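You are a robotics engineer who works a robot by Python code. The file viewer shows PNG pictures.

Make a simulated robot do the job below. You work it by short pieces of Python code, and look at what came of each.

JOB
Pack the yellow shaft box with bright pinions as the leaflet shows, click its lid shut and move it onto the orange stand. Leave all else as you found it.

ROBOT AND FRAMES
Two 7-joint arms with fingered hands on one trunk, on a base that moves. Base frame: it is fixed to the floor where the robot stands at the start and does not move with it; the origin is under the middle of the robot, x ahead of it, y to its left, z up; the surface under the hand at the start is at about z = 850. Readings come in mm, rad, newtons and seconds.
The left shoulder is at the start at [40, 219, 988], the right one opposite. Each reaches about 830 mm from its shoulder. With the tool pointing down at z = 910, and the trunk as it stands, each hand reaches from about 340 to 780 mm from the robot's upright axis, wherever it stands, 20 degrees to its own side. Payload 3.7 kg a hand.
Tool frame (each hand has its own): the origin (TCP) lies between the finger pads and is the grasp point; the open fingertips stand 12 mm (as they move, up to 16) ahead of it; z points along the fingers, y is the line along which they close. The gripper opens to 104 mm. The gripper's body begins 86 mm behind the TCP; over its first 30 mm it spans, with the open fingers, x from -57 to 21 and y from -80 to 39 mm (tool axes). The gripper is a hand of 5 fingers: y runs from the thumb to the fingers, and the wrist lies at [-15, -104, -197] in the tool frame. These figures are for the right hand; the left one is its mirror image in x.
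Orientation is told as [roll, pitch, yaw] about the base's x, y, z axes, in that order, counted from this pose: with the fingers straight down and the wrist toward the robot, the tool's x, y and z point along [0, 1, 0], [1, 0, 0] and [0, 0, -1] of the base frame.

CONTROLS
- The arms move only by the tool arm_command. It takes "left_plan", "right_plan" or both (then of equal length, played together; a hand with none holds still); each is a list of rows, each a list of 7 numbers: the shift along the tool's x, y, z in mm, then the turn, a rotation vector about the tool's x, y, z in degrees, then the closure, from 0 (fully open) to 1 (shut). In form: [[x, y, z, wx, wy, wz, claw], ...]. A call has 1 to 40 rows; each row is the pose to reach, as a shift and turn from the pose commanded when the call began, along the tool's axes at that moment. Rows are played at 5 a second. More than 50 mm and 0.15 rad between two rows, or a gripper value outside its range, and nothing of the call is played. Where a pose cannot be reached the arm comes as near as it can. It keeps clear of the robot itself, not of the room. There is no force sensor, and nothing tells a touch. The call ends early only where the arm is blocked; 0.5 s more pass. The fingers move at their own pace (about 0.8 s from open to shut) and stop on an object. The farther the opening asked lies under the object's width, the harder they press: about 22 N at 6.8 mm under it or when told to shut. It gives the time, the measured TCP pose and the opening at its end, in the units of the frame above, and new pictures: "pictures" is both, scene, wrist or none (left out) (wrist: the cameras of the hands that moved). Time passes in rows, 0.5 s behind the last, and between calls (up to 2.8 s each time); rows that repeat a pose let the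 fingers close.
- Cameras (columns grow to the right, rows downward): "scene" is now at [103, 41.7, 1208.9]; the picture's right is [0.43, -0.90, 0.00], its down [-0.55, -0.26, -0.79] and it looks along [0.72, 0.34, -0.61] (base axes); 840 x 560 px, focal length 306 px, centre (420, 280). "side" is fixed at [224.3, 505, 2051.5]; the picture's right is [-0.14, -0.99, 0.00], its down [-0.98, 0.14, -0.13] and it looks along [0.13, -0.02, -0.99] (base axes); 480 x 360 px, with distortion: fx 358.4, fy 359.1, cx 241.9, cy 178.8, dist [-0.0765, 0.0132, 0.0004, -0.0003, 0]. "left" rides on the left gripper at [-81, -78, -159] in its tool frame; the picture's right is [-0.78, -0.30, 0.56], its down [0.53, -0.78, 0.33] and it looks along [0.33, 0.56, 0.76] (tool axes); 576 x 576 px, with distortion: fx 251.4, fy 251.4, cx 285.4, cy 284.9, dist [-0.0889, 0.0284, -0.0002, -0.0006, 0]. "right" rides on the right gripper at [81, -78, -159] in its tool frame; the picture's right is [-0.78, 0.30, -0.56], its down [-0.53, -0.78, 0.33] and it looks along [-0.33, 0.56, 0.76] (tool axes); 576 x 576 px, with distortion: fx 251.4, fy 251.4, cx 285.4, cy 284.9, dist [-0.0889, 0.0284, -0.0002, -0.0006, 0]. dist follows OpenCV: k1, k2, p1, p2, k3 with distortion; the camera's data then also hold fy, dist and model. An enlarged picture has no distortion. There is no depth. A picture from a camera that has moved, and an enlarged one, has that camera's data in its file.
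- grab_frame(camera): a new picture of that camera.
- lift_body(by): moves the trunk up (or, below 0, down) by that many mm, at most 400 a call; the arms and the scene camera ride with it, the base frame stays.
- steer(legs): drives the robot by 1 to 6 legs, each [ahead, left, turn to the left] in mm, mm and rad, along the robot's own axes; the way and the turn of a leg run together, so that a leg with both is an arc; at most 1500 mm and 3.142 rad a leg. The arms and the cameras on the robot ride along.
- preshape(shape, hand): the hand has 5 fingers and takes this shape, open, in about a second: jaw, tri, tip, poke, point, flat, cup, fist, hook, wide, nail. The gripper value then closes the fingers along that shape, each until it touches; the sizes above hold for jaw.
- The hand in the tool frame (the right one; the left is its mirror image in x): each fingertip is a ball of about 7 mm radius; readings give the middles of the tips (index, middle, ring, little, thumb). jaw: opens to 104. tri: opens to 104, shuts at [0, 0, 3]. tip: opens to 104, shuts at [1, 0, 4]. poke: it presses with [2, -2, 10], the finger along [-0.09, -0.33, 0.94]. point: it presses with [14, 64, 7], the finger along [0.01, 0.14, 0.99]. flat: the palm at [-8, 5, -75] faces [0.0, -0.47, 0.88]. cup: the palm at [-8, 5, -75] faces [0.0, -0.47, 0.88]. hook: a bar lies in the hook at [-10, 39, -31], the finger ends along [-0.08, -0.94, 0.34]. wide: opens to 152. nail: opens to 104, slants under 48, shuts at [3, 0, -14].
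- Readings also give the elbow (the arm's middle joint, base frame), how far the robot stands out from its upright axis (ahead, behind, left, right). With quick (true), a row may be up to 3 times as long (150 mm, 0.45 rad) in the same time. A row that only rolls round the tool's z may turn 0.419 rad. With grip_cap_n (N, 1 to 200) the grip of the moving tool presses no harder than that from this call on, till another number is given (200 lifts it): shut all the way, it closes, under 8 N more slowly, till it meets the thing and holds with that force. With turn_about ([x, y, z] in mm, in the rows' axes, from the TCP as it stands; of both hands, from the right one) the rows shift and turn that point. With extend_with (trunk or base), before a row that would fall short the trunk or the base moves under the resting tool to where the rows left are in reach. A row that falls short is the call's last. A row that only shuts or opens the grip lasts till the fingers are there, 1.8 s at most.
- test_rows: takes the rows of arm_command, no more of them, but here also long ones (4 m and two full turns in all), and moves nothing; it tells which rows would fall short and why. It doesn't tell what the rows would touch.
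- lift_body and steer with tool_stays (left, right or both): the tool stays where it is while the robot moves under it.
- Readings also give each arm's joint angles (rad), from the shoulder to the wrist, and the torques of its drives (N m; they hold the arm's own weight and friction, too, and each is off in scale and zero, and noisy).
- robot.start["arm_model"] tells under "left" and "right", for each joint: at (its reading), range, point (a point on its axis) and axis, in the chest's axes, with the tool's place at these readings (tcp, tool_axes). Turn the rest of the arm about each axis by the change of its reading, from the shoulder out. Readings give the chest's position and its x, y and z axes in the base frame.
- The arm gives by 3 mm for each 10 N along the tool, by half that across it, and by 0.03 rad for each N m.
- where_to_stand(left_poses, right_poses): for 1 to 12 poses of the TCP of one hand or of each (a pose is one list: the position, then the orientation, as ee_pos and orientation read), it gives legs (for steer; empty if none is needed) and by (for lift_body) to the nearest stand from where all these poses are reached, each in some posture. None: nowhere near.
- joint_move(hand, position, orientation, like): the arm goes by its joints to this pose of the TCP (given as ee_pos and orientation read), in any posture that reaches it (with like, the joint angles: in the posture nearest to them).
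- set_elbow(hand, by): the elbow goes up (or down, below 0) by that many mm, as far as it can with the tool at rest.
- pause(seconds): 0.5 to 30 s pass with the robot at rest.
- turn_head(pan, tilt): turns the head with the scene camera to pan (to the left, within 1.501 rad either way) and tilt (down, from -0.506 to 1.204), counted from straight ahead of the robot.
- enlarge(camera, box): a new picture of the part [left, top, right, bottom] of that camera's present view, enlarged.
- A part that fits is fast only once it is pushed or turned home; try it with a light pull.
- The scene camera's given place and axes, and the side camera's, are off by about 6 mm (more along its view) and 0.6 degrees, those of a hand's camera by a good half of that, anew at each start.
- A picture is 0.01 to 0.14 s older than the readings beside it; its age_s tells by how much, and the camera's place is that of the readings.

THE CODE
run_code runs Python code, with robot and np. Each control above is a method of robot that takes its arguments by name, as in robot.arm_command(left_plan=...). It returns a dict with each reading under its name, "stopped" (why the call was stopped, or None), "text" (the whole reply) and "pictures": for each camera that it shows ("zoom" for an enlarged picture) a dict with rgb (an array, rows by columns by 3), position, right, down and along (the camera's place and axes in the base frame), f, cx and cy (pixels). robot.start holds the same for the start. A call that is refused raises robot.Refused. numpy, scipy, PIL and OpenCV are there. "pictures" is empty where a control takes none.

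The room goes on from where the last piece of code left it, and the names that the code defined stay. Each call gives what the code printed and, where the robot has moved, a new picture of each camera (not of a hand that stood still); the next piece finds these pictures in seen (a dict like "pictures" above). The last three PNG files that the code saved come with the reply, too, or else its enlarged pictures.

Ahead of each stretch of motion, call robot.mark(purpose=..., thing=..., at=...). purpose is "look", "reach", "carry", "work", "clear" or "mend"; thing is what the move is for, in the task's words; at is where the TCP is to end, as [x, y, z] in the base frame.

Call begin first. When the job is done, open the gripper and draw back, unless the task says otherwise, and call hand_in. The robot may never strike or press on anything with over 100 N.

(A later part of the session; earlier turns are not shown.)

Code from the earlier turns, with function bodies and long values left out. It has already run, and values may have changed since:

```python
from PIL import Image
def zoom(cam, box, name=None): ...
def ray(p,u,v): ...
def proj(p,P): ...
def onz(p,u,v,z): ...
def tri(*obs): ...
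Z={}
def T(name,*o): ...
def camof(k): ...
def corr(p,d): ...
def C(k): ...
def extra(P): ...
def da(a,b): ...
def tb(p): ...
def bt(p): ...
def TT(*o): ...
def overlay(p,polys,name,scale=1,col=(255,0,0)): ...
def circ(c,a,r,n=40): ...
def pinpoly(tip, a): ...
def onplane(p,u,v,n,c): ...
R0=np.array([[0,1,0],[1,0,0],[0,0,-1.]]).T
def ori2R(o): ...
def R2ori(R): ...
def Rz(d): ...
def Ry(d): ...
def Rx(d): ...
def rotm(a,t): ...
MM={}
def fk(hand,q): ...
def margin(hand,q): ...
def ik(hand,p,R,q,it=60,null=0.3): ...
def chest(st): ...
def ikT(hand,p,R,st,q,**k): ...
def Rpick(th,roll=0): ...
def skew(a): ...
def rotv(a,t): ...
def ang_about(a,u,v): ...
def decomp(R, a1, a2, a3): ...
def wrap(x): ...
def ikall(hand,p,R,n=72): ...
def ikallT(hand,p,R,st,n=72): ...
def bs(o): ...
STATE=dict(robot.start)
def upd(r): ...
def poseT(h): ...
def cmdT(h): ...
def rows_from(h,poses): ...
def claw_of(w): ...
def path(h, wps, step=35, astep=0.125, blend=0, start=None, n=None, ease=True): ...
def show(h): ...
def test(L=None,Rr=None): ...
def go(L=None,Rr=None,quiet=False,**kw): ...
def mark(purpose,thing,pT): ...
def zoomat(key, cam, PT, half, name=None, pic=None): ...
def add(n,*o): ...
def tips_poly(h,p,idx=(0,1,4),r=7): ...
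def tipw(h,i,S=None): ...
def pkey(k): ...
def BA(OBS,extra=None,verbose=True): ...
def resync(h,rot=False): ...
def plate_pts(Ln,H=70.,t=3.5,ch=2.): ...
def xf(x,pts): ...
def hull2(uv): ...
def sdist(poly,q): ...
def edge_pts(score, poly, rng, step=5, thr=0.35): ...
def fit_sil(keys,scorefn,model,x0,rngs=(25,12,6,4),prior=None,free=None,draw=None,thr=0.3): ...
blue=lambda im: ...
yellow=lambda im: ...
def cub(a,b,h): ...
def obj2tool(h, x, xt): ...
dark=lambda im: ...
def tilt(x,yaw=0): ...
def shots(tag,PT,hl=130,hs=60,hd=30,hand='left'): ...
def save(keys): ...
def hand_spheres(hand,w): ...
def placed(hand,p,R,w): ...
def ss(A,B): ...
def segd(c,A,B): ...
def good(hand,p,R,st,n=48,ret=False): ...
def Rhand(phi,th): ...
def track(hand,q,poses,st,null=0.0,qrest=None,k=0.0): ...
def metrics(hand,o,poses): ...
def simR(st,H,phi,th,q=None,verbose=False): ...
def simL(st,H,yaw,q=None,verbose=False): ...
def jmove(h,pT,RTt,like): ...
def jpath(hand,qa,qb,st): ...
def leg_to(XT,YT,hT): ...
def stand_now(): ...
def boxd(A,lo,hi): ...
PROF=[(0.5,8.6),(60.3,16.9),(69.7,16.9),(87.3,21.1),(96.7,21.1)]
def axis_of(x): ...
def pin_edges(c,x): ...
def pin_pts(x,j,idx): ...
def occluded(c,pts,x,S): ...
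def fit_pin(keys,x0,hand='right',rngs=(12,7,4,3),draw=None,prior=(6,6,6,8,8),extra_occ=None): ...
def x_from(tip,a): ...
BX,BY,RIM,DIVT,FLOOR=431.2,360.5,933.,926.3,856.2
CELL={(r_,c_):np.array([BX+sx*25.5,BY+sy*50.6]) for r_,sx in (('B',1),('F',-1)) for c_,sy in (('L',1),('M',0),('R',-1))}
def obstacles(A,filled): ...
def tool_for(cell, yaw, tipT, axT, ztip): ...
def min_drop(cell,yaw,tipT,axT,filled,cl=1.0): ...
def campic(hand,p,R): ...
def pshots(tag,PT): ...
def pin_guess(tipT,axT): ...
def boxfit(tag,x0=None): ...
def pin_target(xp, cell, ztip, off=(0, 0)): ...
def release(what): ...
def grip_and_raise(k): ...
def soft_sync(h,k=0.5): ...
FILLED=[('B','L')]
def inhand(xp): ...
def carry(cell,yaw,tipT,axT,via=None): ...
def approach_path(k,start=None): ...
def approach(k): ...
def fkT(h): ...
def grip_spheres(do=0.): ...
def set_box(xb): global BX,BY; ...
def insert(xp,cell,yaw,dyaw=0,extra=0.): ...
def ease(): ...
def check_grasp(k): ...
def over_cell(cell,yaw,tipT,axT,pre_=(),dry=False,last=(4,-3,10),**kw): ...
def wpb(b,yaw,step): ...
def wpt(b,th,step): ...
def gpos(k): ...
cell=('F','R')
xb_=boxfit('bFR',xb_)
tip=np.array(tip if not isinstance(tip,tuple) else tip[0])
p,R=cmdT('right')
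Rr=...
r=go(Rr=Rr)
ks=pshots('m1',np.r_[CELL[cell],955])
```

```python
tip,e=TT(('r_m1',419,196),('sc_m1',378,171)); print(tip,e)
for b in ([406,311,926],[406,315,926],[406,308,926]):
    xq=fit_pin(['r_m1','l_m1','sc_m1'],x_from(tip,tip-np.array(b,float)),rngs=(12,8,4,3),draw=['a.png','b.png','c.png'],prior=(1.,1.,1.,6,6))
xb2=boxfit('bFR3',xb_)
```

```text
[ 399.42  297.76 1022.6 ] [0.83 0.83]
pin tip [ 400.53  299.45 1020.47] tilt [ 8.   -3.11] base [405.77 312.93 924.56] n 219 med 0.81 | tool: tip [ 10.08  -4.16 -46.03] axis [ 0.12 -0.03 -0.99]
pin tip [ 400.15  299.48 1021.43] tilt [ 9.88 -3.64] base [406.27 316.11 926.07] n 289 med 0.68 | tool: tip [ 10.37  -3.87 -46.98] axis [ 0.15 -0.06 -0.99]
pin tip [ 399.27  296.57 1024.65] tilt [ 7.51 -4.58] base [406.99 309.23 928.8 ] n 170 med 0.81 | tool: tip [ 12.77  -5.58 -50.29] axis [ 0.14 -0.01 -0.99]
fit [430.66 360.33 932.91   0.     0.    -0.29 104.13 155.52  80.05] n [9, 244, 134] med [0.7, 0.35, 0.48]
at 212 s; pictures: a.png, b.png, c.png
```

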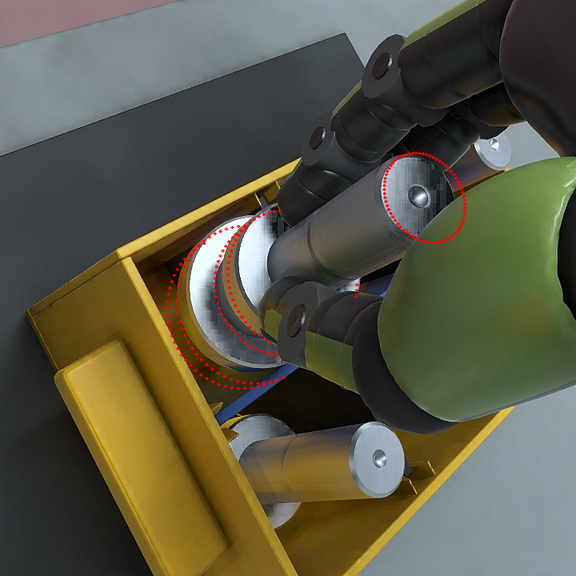

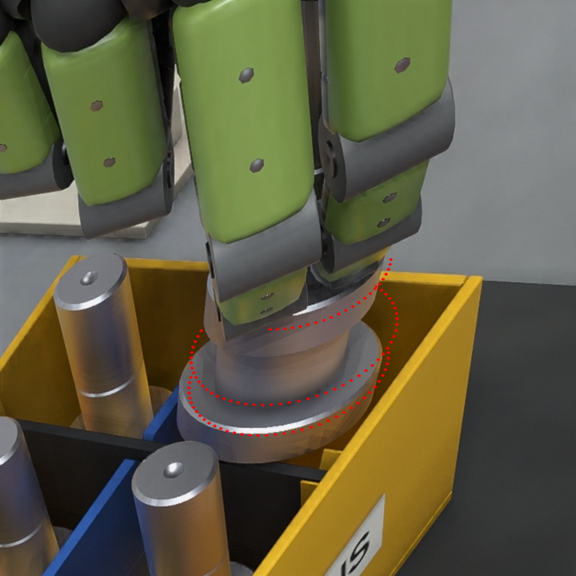

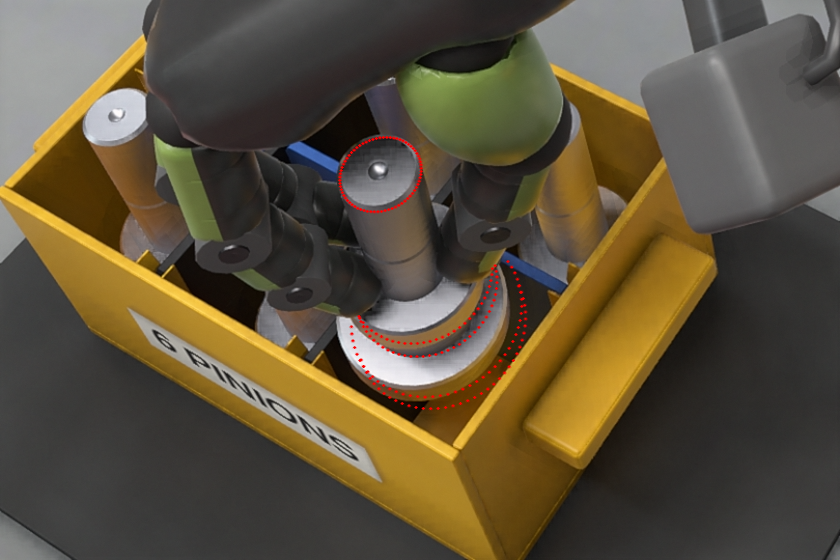

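```python
res=[]
for b in ([406,316,926],[407,318,926],[408,316,927],[405,317,925],[406,320,927]):
    xq=fit_pin(['r_m1','l_m1','sc_m1'],x_from(np.array([400,299,1021.5]),np.array([400,299,1021.5])-np.array(b,float)),rngs=(8,5,3,3),prior=(3.,3.,3.,6,6)); res.append(xq)
xq=np.median(res,0)
xq=fit_pin(['r_m1','l_m1','sc_m1'],xq,rngs=(3,3),prior=(3.,3.,3.,6,6),draw=['a.png','b.png','c.png'])
def cellpolys(BX,BY):
    P=[]
    for dy in (-1.6,1.6): P.append([tb([BX-50,BY-25.3+dy,DIVT]),tb([BX+50,BY-25.3+dy,DIVT])])
    for dx in (-1.6,1.6): P.append([tb([BX+dx,BY-75,DIVT]),tb([BX+dx,BY+75,DIVT])])
    P.append([tb([BX+a*52,BY+b*77.7,RIM]) for a,b in ((-1,-1),(-1,1),(1,1),(1,-1),(-1,-1))])
    return P
for key,nm in zip(['r_m1','l_m1','sc_m1'],'abc'):
    c=dict(C(key)); c['rgb']=np.array(Image.open(nm+'.png')); overlay(c,cellpolys(431.0,360.2),nm+'.png',2,(0,255,0))
```

```text
pin tip [ 400.17  299.38 1021.44] tilt [ 9.98 -3.6 ] base [406.24 316.18 926.1 ] n 296 med 0.7 | tool: tip [ 10.41  -3.96 -46.99] axis [ 0.15 -0.06 -0.99]
pin tip [ 400.15  299.37 1021.55] tilt [10.05 -3.58] base [406.17 316.3  926.23] n 293 med 0.69 | tool: tip [ 10.43  -3.95 -47.1 ] axis [ 0.15 -0.06 -0.99]
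pin tip [ 400.19  299.65 1021.31] tilt [ 9.66 -3.71] base [406.44 315.91 925.89] n 292 med 0.6 | tool: tip [ 10.24  -3.76 -46.85] axis [ 0.15 -0.05 -0.99]
pin tip [ 400.1   299.21 1021.51] tilt [10.18 -3.61] base [406.16 316.35 926.23] n 288 med 0.7 | tool: tip [ 10.57  -4.05 -47.06] axis [ 0.15 -0.06 -0.99]
pin tip [ 399.62  298.3  1022.94] tilt [12.26 -3.22] base [405.02 318.89 928.31] n 238 med 0.61 | tool: tip [ 11.49  -4.45 -48.52] axis [ 0.17 -0.09 -0.98]
pin tip [ 400.14  299.35 1021.53] tilt [10.06 -3.59] base [406.18 316.28 926.21] n 295 med 0.73 | tool: tip [ 10.45  -3.97 -47.08] axis [ 0.15 -0.06 -0.99]
at 212 s; pictures: a.png, b.png, c.png
```

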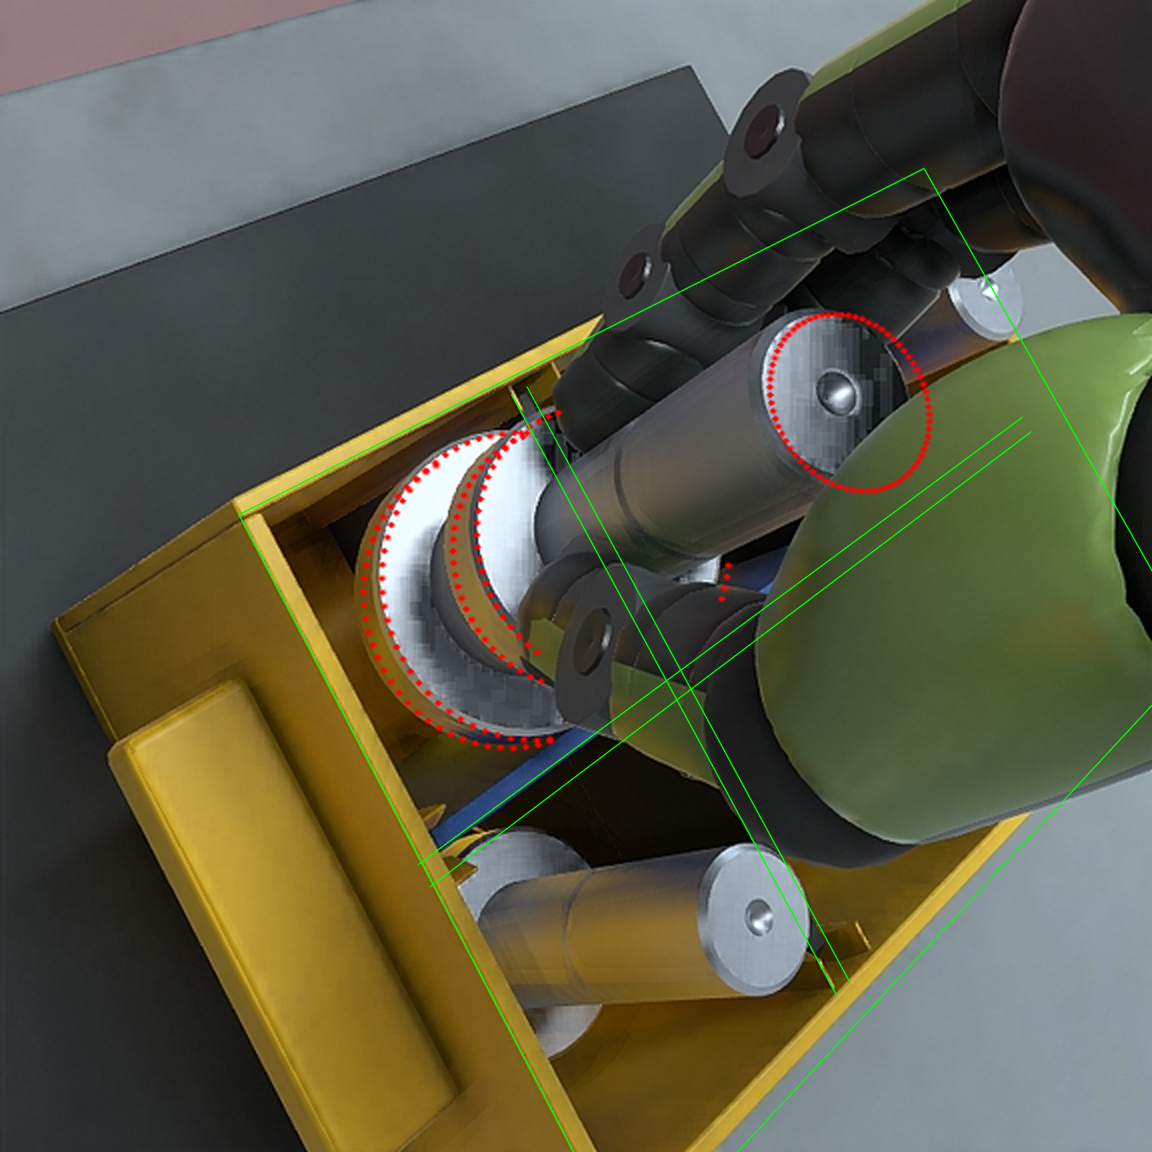

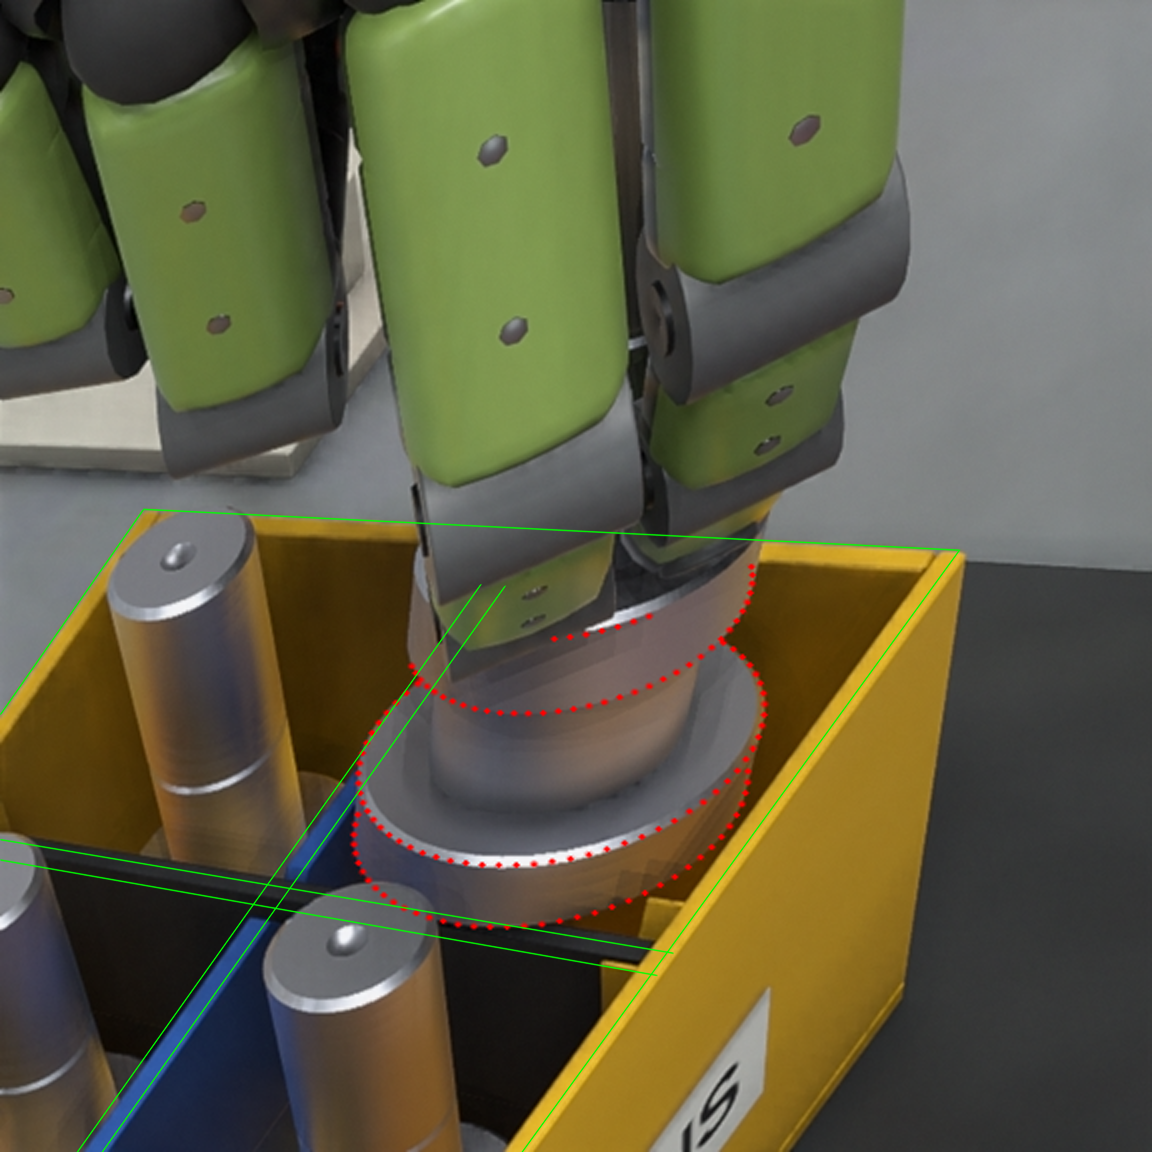

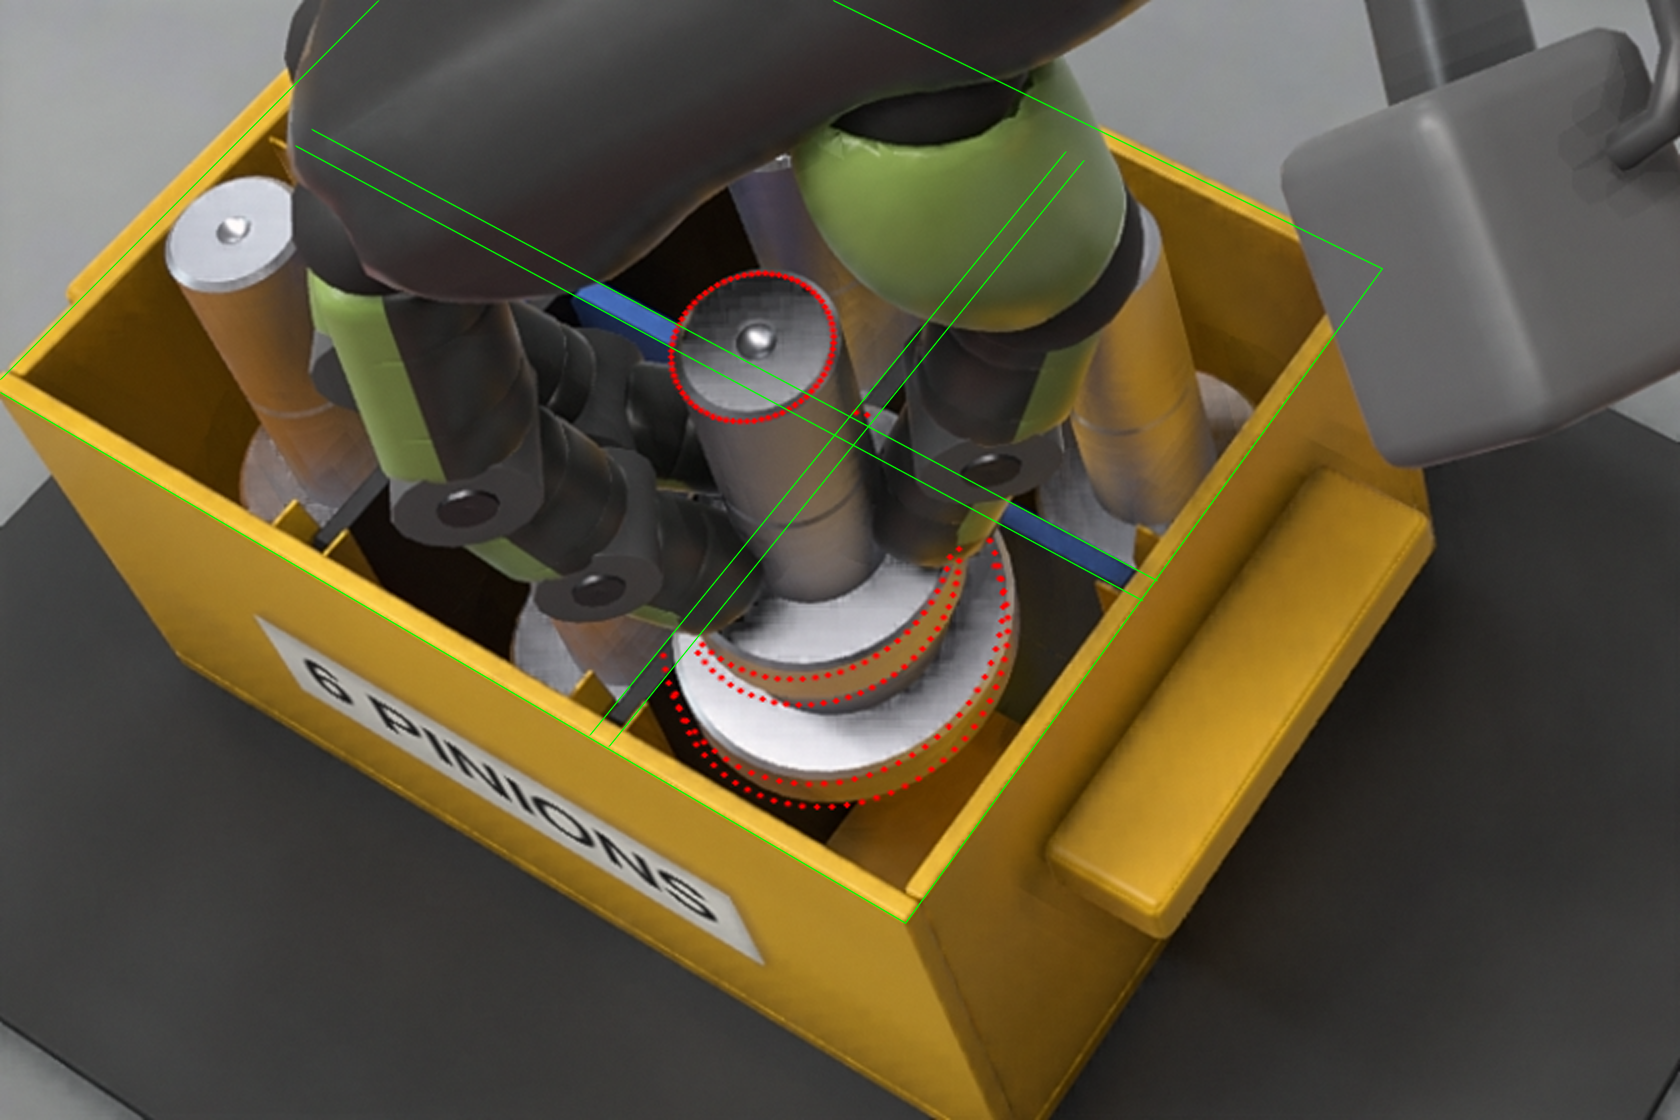

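```python
p,R=cmdT('right'); p_m=p.copy(); mark('mend','sixth bright pinion',p+[2.5,2.5,-34])
Rr=[(p+np.array(a,float),R,1) for a in ((-0.6,-4.5,0.5),(-0.8,-7,0),(-0.8,-7,-3),(-0.8,-7,-7),(-0.6,-6,-11),(0.5,-2.5,-15))]
r=go(Rr=Rr); print(r['right_fingertips'],r['right_joint torques'],fkT('right')[0])
ks=pshots('m2',np.r_[CELL[cell],950])
for key,nm in zip(ks,'abc'): Image.fromarray(Z[key]['rgb']).save(nm+'.png')
```

```text
right at [405.86 306.17 959.  ] err [0.36 0.17 1.  ] rot err [ 0.07 -0.03  0.11] w 14.3 q [1.758, 0.428, -1.857, 1.988, 1.595, -0.618, 0.075] elbow [ 636.57  -16.57 1223.6 ]
[[9.2, 9.9, 4.0], [-10.0, 8.0, 0.4], [-25.1, -4.1, -64.4], [-37.1, -5.5, -70.0], [1.7, -16.4, 3.1]] [14.51, 0.48, 8.06, -0.11, -0.07, 1.33, 0.01] [407.01 304.11 959.86]
at 213 s; pictures: scene, right, side, a.png, b.png, c.png
```

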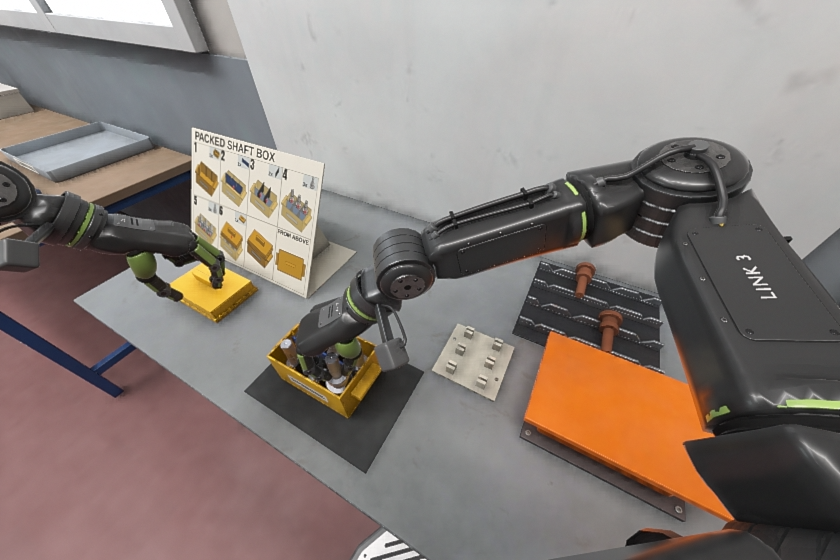

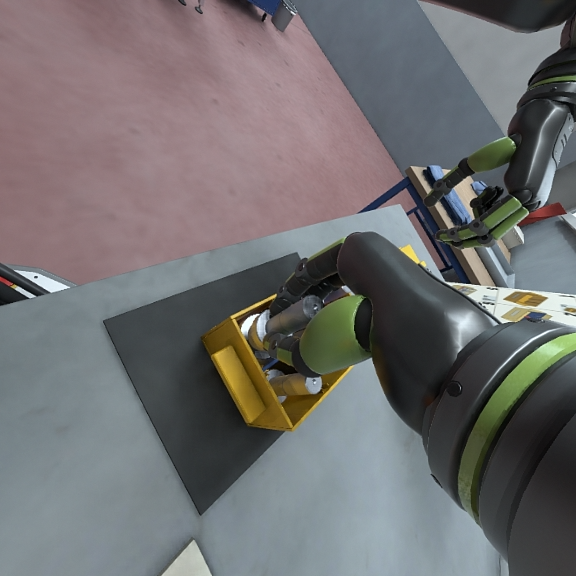

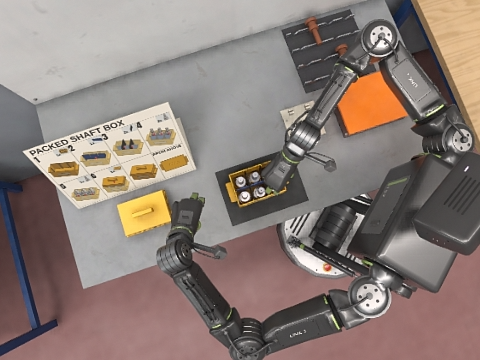

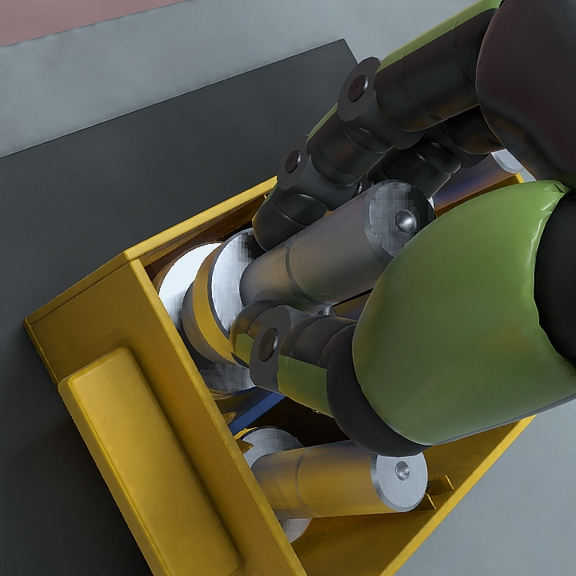

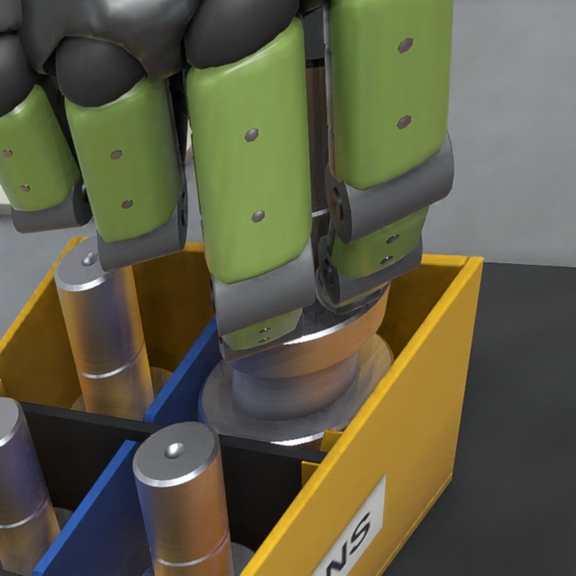

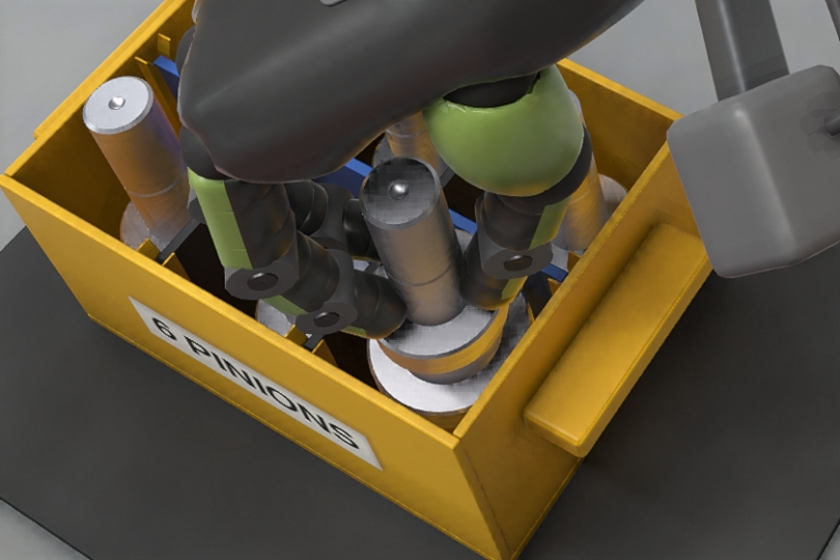

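```python
p,R=cmdT('right')
tgt=np.array([406.6,312.3])
for z in (944,941,939,937,935):
    A=grip_spheres(0); A[:,:3]=A[:,:3]@R.T+np.r_[tgt,z]; A2=grip_spheres(3.5); A2[:,:3]=A2[:,:3]@R.T+np.r_[tgt,z]
    print(z,round(obstacles(A,FILLED),1),round(obstacles(A2,FILLED),1))
print(TT(('r_m2',405,221),('sc_m2',398,189)))
```

```text
944 6.2 3.8
941 5.1 2.6
939 4.5 2.3
937 4.1 1.8
935 3.3 0.6
(array([ 403.29,  300.56, 1003.72]), array([0.06, 0.06]))
at 213 s; pictures: none, as the robot has not moved
```

```python
Rr=[(np.array(a,float),R,1) for a in ((406,309.5,955),(406.5,312,949),(406.6,312.3,943),(406.6,312.3,938.5),(406.6,312.3,937))]
r=go(Rr=Rr); print(r['right_fingertips'],r['right_joint torques'],fkT('right')[0])
ks=pshots('m3',np.r_[CELL[cell],945])
if abs(poseT('right')[0][2]-937)<3.5:
    p,R=cmdT('right'); r=go(Rr=[(p,R,1)]*2,grip_cap_n=3.5); print(r['right_fingertips'],r['right_joint torques'])
ks=pshots('m4',np.r_[CELL[cell],945])
Image.fromarray(Z['sc_m3']['rgb']).save('a.png'); Image.fromarray(Z['sc_m4']['rgb']).save('b.png'); Image.fromarray(Z['r_m4']['rgb']).save('c.png')
```

```text
right at [407.32 312.21 937.2 ] err [ 0.72 -0.09  0.2 ] rot err [ 0.07 -0.03  0.11] w 14.1 q [1.723, 0.401, -1.89, 1.951, 1.559, -0.583, 0.07] elbow [ 639.06   -7.79 1216.4 ]
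[[9.2, 9.9, 4.0], [-10.0, 7.0, -0.2], [-25.1, -4.1, -64.4], [-37.1, -5.5, -70.0], [3.2, -16.2, 3.4]] [14.83, 0.01, 8.14, -0.09, -0.15, 1.41, 0.03] [406.82 311.64 940.15]
right at [407.16 314.07 938.6 ] err [0.56 1.77 1.6 ] rot err [ 0.19 -0.01  0.11] w 14.5 q [1.724, 0.401, -1.89, 1.951, 1.559, -0.583, 0.072] elbow [ 637.53   -9.43 1216.7 ]
[[8.2, 12.9, 2.9], [-8.4, 10.7, 1.9], [-25.1, -4.1, -64.4], [-37.1, -5.5, -70.0], [1.2, -14.0, 3.1]] [14.88, 0.62, 7.48, -0.19, 0.06, 0.85, -0.01]
at 215 s; pictures: scene, right, side, a.png, b.png, c.png
```

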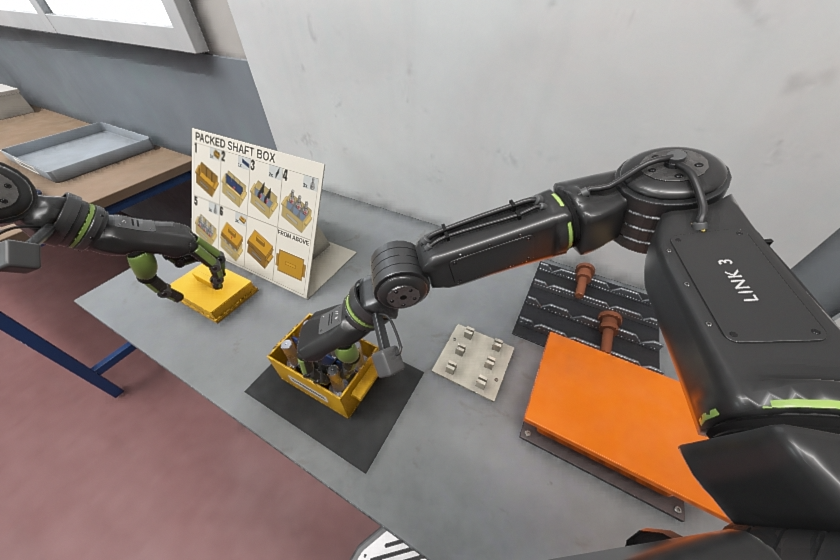

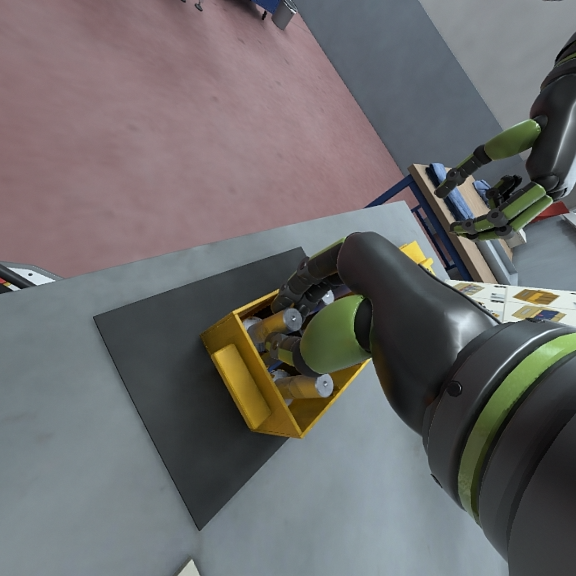

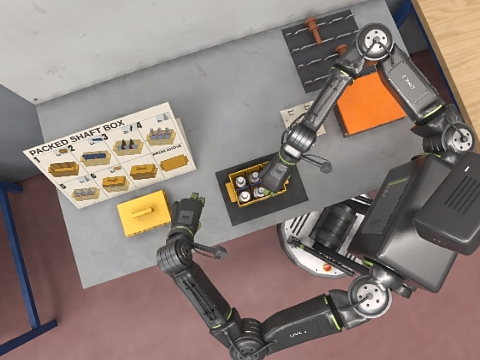

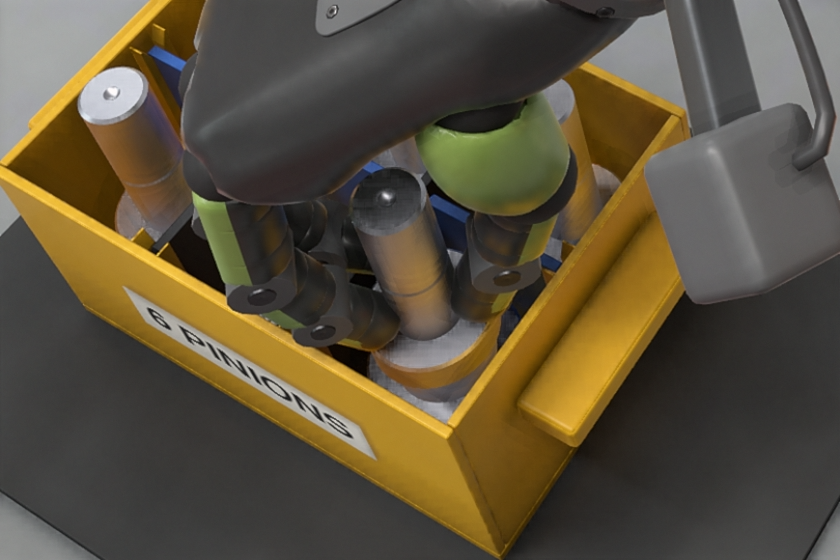

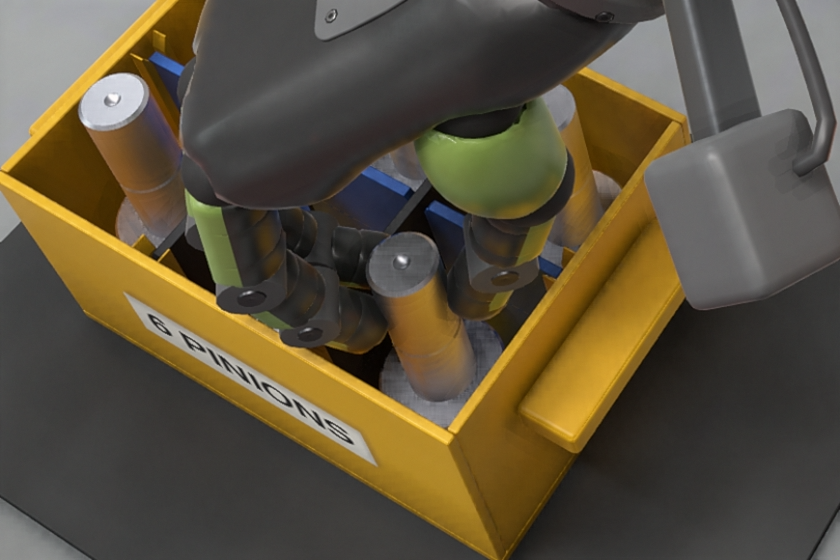

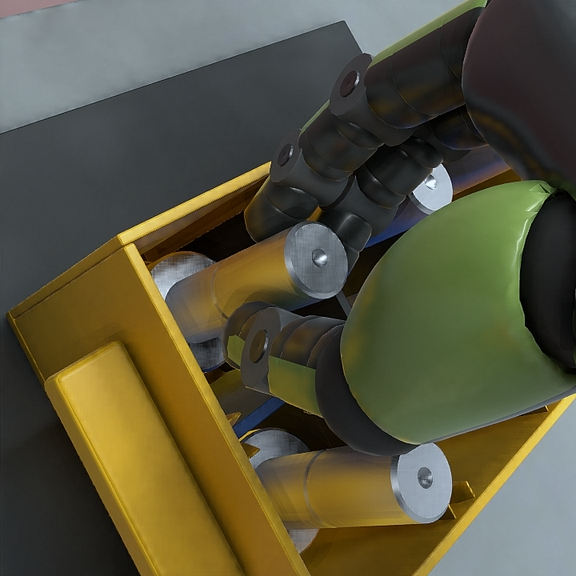

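```python
t_,e=TT(('r_m4',319,257),('sc_m4',400,262)); print(t_,e)
if t_[2]<957:
    r=release('sixth bright pinion'); FILLED.append(cell); show('right')
zoomat('r_eFR','right',(BX,BY,925),110,'a.png'); zoomat('l_eFR','left',(BX,BY,925),80,'b.png'); zoomat('sc_eFR','scene',(BX,BY,920),55,'c.png')
```

```text
[403.92 311.68 956.21] [0.31 0.31]
right at [404.69 314.44 977.  ] err [-1.91  2.14  2.  ] rot err [ 0.19 -0.01  0.11] w 32.8 q [1.775, 0.419, -1.824, 1.963, 1.651, -0.649, 0.044] elbow [ 636.86  -13.98 1230.9 ]
at 217 s; pictures: scene, right, side, a.png, b.png, c.png
```

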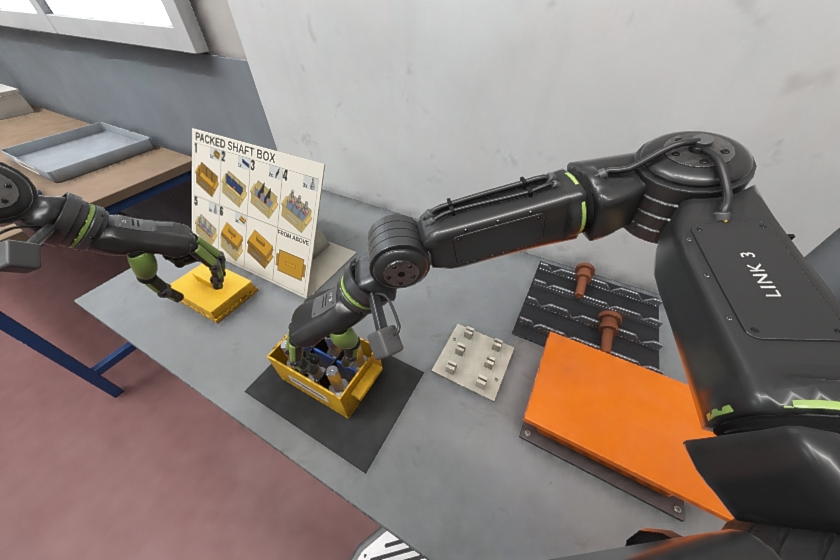

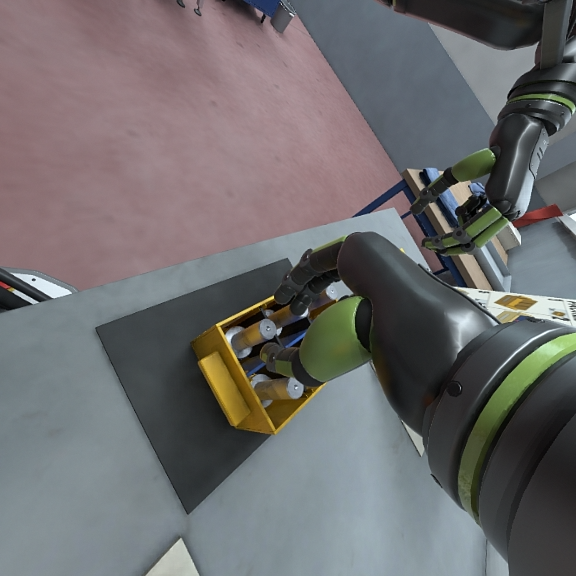

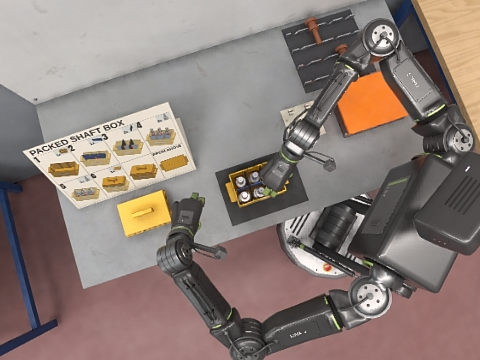

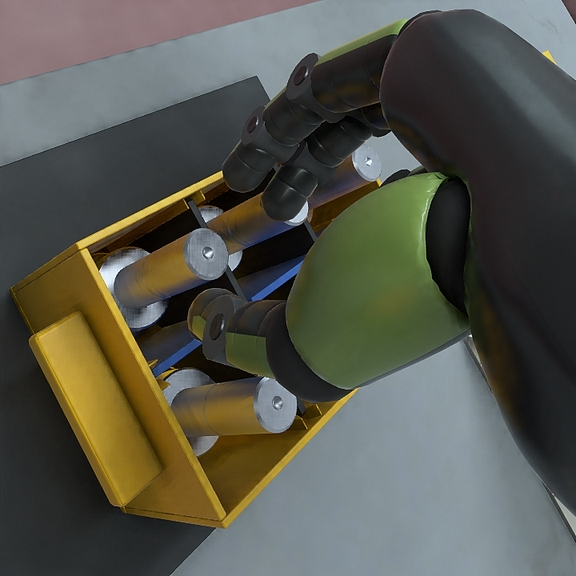

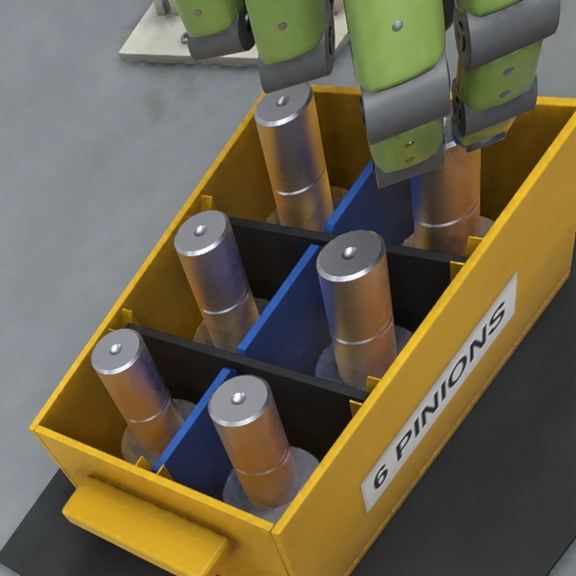

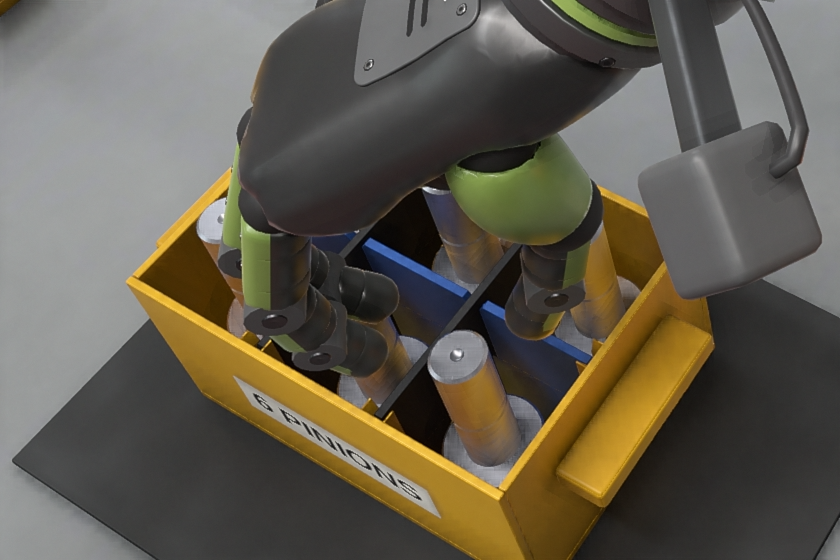

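```python
zoomat('l_lid2','left',(463,740,880),70,'a.png')
Z['sc_leaf2']=zoom('scene',[190,200,310,290],'b.png')
zoomat('sd_lid2','side',(463,740,880),30,'c.png')
```

```text
at 217 s; pictures: a.png, b.png, c.png
```

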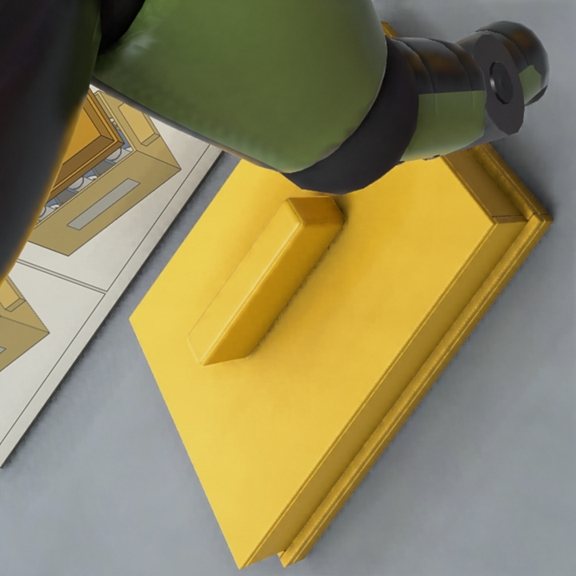

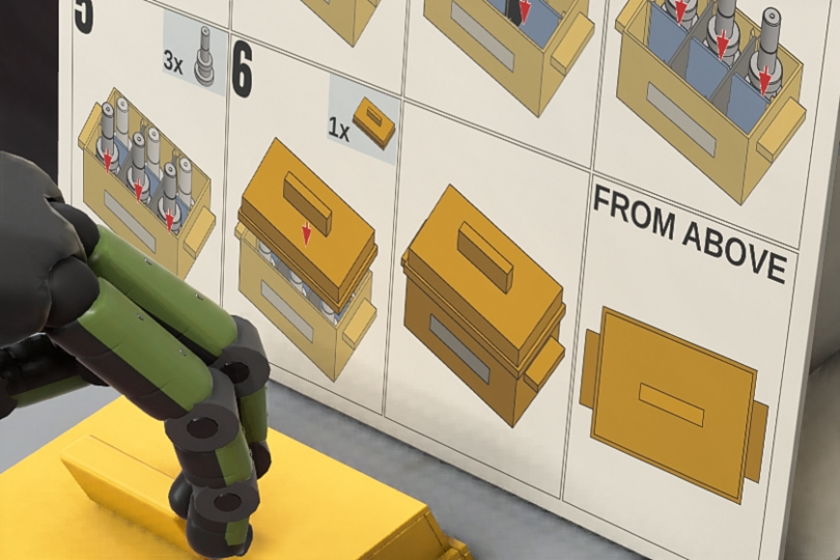

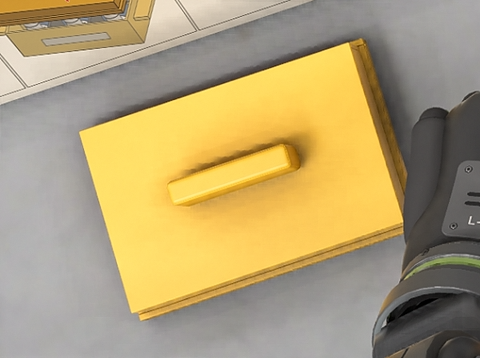

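```python
for nm,(l,s) in dict(FL=((129,319),(79,131)),NL=((241,569),(132,314)),skNL=((286,568),(142,321)),hNL=((203,366),(175,205)),hFL=((187,340),(167,184)),hFR=((288,199),(283,143)),hNR=((303,227),(290,164))).items():
    print(nm,TT(('l_lid2',*l),('sd_lid2',*s)))
c=C('l_lid2')
for uv,z in (((495,222),883),((129,319),883),((241,569),883),((345,222),883),((250,353),883),((333,197),883),((553,220),850),((286,568),850),((543,221),858),((279,556),858),((528,219),858)):
    print(uv,z,bt(onz(c,*uv,z)))
```

```text
FL (array([515.94, 818.57, 881.85]), array([0.06, 0.06]))
NL (array([410.39, 819.17, 881.19]), array([0.39, 0.39]))
skNL (array([406.41, 822.12, 858.9 ]), array([0.1, 0.1]))
hNL (array([456.39, 772.79, 906.63]), array([0.03, 0.03]))
hFL (array([468.48, 773.66, 907.01]), array([0.14, 0.14]))
hFR (array([469.46, 708.35, 904.87]), array([0.34, 0.34]))
hNR (array([456.87, 708.24, 905.84]), array([0.83, 0.83]))
(495, 222) 883 [409.08 661.16 883.  ]
(129, 319) 883 [515.   817.48 883.  ]
(241, 569) 883 [409.94 817.18 883.  ]
(345, 222) 883 [456.92 708.23 883.  ]
(250, 353) 883 [457.57 772.3  883.  ]
(333, 197) 883 [467.59 706.56 883.  ]
(553, 220) 850 [405.78 658.52 850.  ]
(286, 568) 850 [409.98 830.3  850.  ]
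(543, 221) 858 [405.47 658.32 858.  ]
(279, 556) 858 [411.7  823.43 858.  ]
(528, 219) 858 [410.37 662.22 858.  ]
at 217 s; pictures: none, as the robot has not moved
```

```python
zoomat('r_lg','right',(431,272,910),60,'a.png'); zoomat('sc_lg','scene',(431,272,910),24,'b.png'); zoomat('l_lg','left',(431,448,910),40,'c.png')
print(MM['right'][5])
```

```text
[[-1.15  2.97]
 [-0.4   2.57]
 [-2.57  2.57]
 [ 0.03  2.51]
 [-2.86  2.86]
 [-2.01  2.01]
 [-3.    3.  ]]
at 217 s; pictures: a.png, b.png, c.png
```

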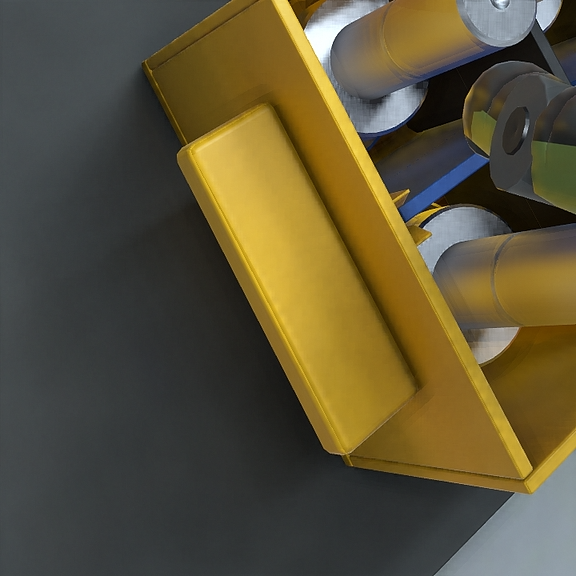

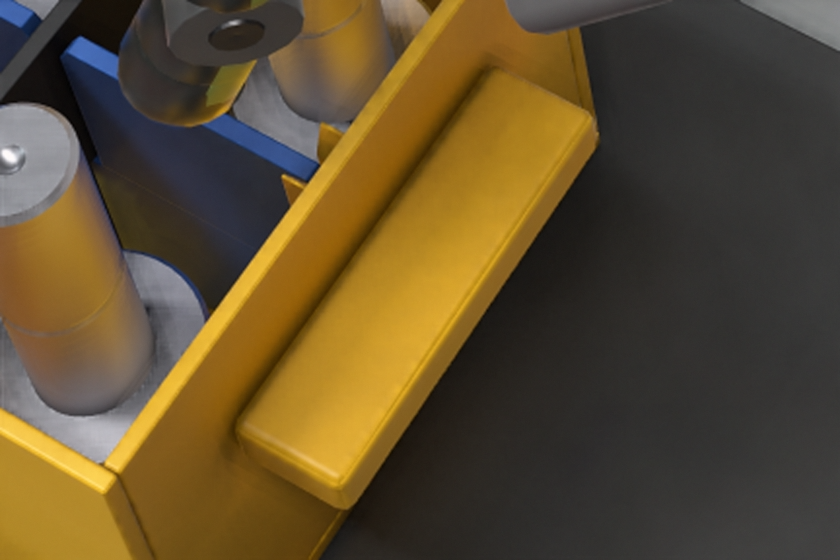

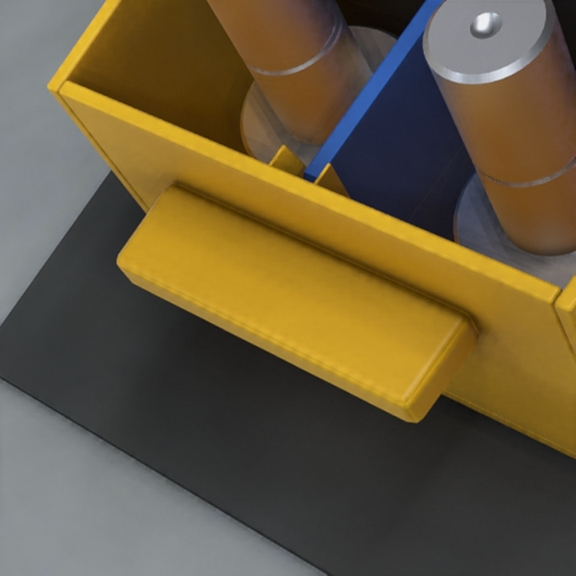

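```python
for nm,(r_,s_) in dict(near_in=((270,103),(238,428)),near_out=((186,147),(342,482)),far_out=((345,455),(595,115)),far_in=((420,389),(492,67)),near_out_low=((177,155),(345,512))).items():
    print(nm,TT(('r_lg',*r_),('sc_lg',*s_)))
def onY(c,u,v,Y):
    o,d=ray(c,u,v); o=bt(o); d=bt(d); return o+d*(Y-o[1])/d[1]
def onX(c,u,v,X):
    o,d=ray(c,u,v); o=bt(o); d=bt(d); return o+d*(X-o[0])/d[0]
c=C('sc_lg'); print([onY(c,u,v,282.4) for u,v in ((238,428),(243,455),(492,67),(113,480))])
c=C('l_lg'); print([onY(c,u,v,437.9) for u,v in ((175,183),(470,317),(480,337),(48,88))])
print([bt(onz(c,u,v,917)) for u,v in ((117,262),(408,404))],[onY(c,u,v,459) for u,v in ((117,262),(128,283),(408,404),(416,424))])
```

```text
near_in (array([399.88, 280.84, 913.56]), array([0.2, 0.2]))
near_out (array([398.94, 261.52, 918.91]), array([0.01, 0.01]))
far_out (array([459.38, 260.81, 920.82]), array([0.36, 0.36]))
far_in (array([460.02, 279.29, 918.12]), array([0.22, 0.22]))
near_out_low (array([399.88, 264.25, 904.21]), array([0.02, 0.02]))
[array([401.07, 282.4 , 909.3 ]), array([400.3 , 282.4 , 902.12]), array([463.31, 282.4 , 910.08]), array([380.92, 282.4 , 933.63])]
[array([463.31, 437.9 , 908.47]), array([401.  , 437.9 , 907.65]), array([401.16, 437.9 , 899.27]), array([483.54, 437.9 , 930.93])]
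[array([458.05, 457.94, 917.  ]), array([396.78, 457.43, 917.  ])] [array([454.88, 459.  , 921.77]), array([457.9 , 459.  , 910.17]), array([393.71, 459.  , 924.  ]), array([395.15, 459.  , 913.69])]
at 217 s; pictures: none, as the robot has not moved
```

```python
c=C('sc_lg'); print([bt(onz(c,u,v,910)) for u,v in ((342,482),(595,115))],[onY(c,u,v,261.5) for u,v in ((345,512),(600,143))])
c=C('l_lg'); print([bt(onz(c,u,v,908)) for u,v in ((117,262),(408,404))],[onY(c,u,v,461.5) for u,v in ((128,283),(416,424))])
c=C('r_lg'); print([onY(c,u,v,282.4) for u,v in ((270,103),(420,389),(535,487))])
def Rledge(hand,phi): return (Rx(phi)@Rz(-90)@R0) if hand=='right' else (Rx(-phi)@Rz(90)@R0)
print(Rledge('right',90),Rledge('left',90))
print(stand_now())
```

```text
[array([401.47, 264.92, 910.  ]), array([464.  , 264.57, 910.  ])] [array([397.83, 261.5 , 911.6 ]), array([460.61, 261.5 , 909.87])]
[array([464.03, 455.94, 908.  ]), array([400.72, 455.42, 908.  ])] [array([450.29, 461.5 , 921.91]), array([390.19, 461.5 , 925.28])]
[array([400.  , 282.4 , 910.33]), array([462.26, 282.4 , 911.19]), array([480.89, 282.4 , 935.93])]
[[ 1.  0.  0.]
 [ 0. -0.  1.]
 [ 0. -1. -0.]] [[-1.  0.  0.]
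 [ 0.  0. -1.]
 [-0. -1. -0.]]
(np.float64(171.09731911094119), np.float64(24.371241106040586), np.float64(40.02135642810402), np.float64(189.29999999999995))
at 217 s; pictures: none, as the robot has not moved
```

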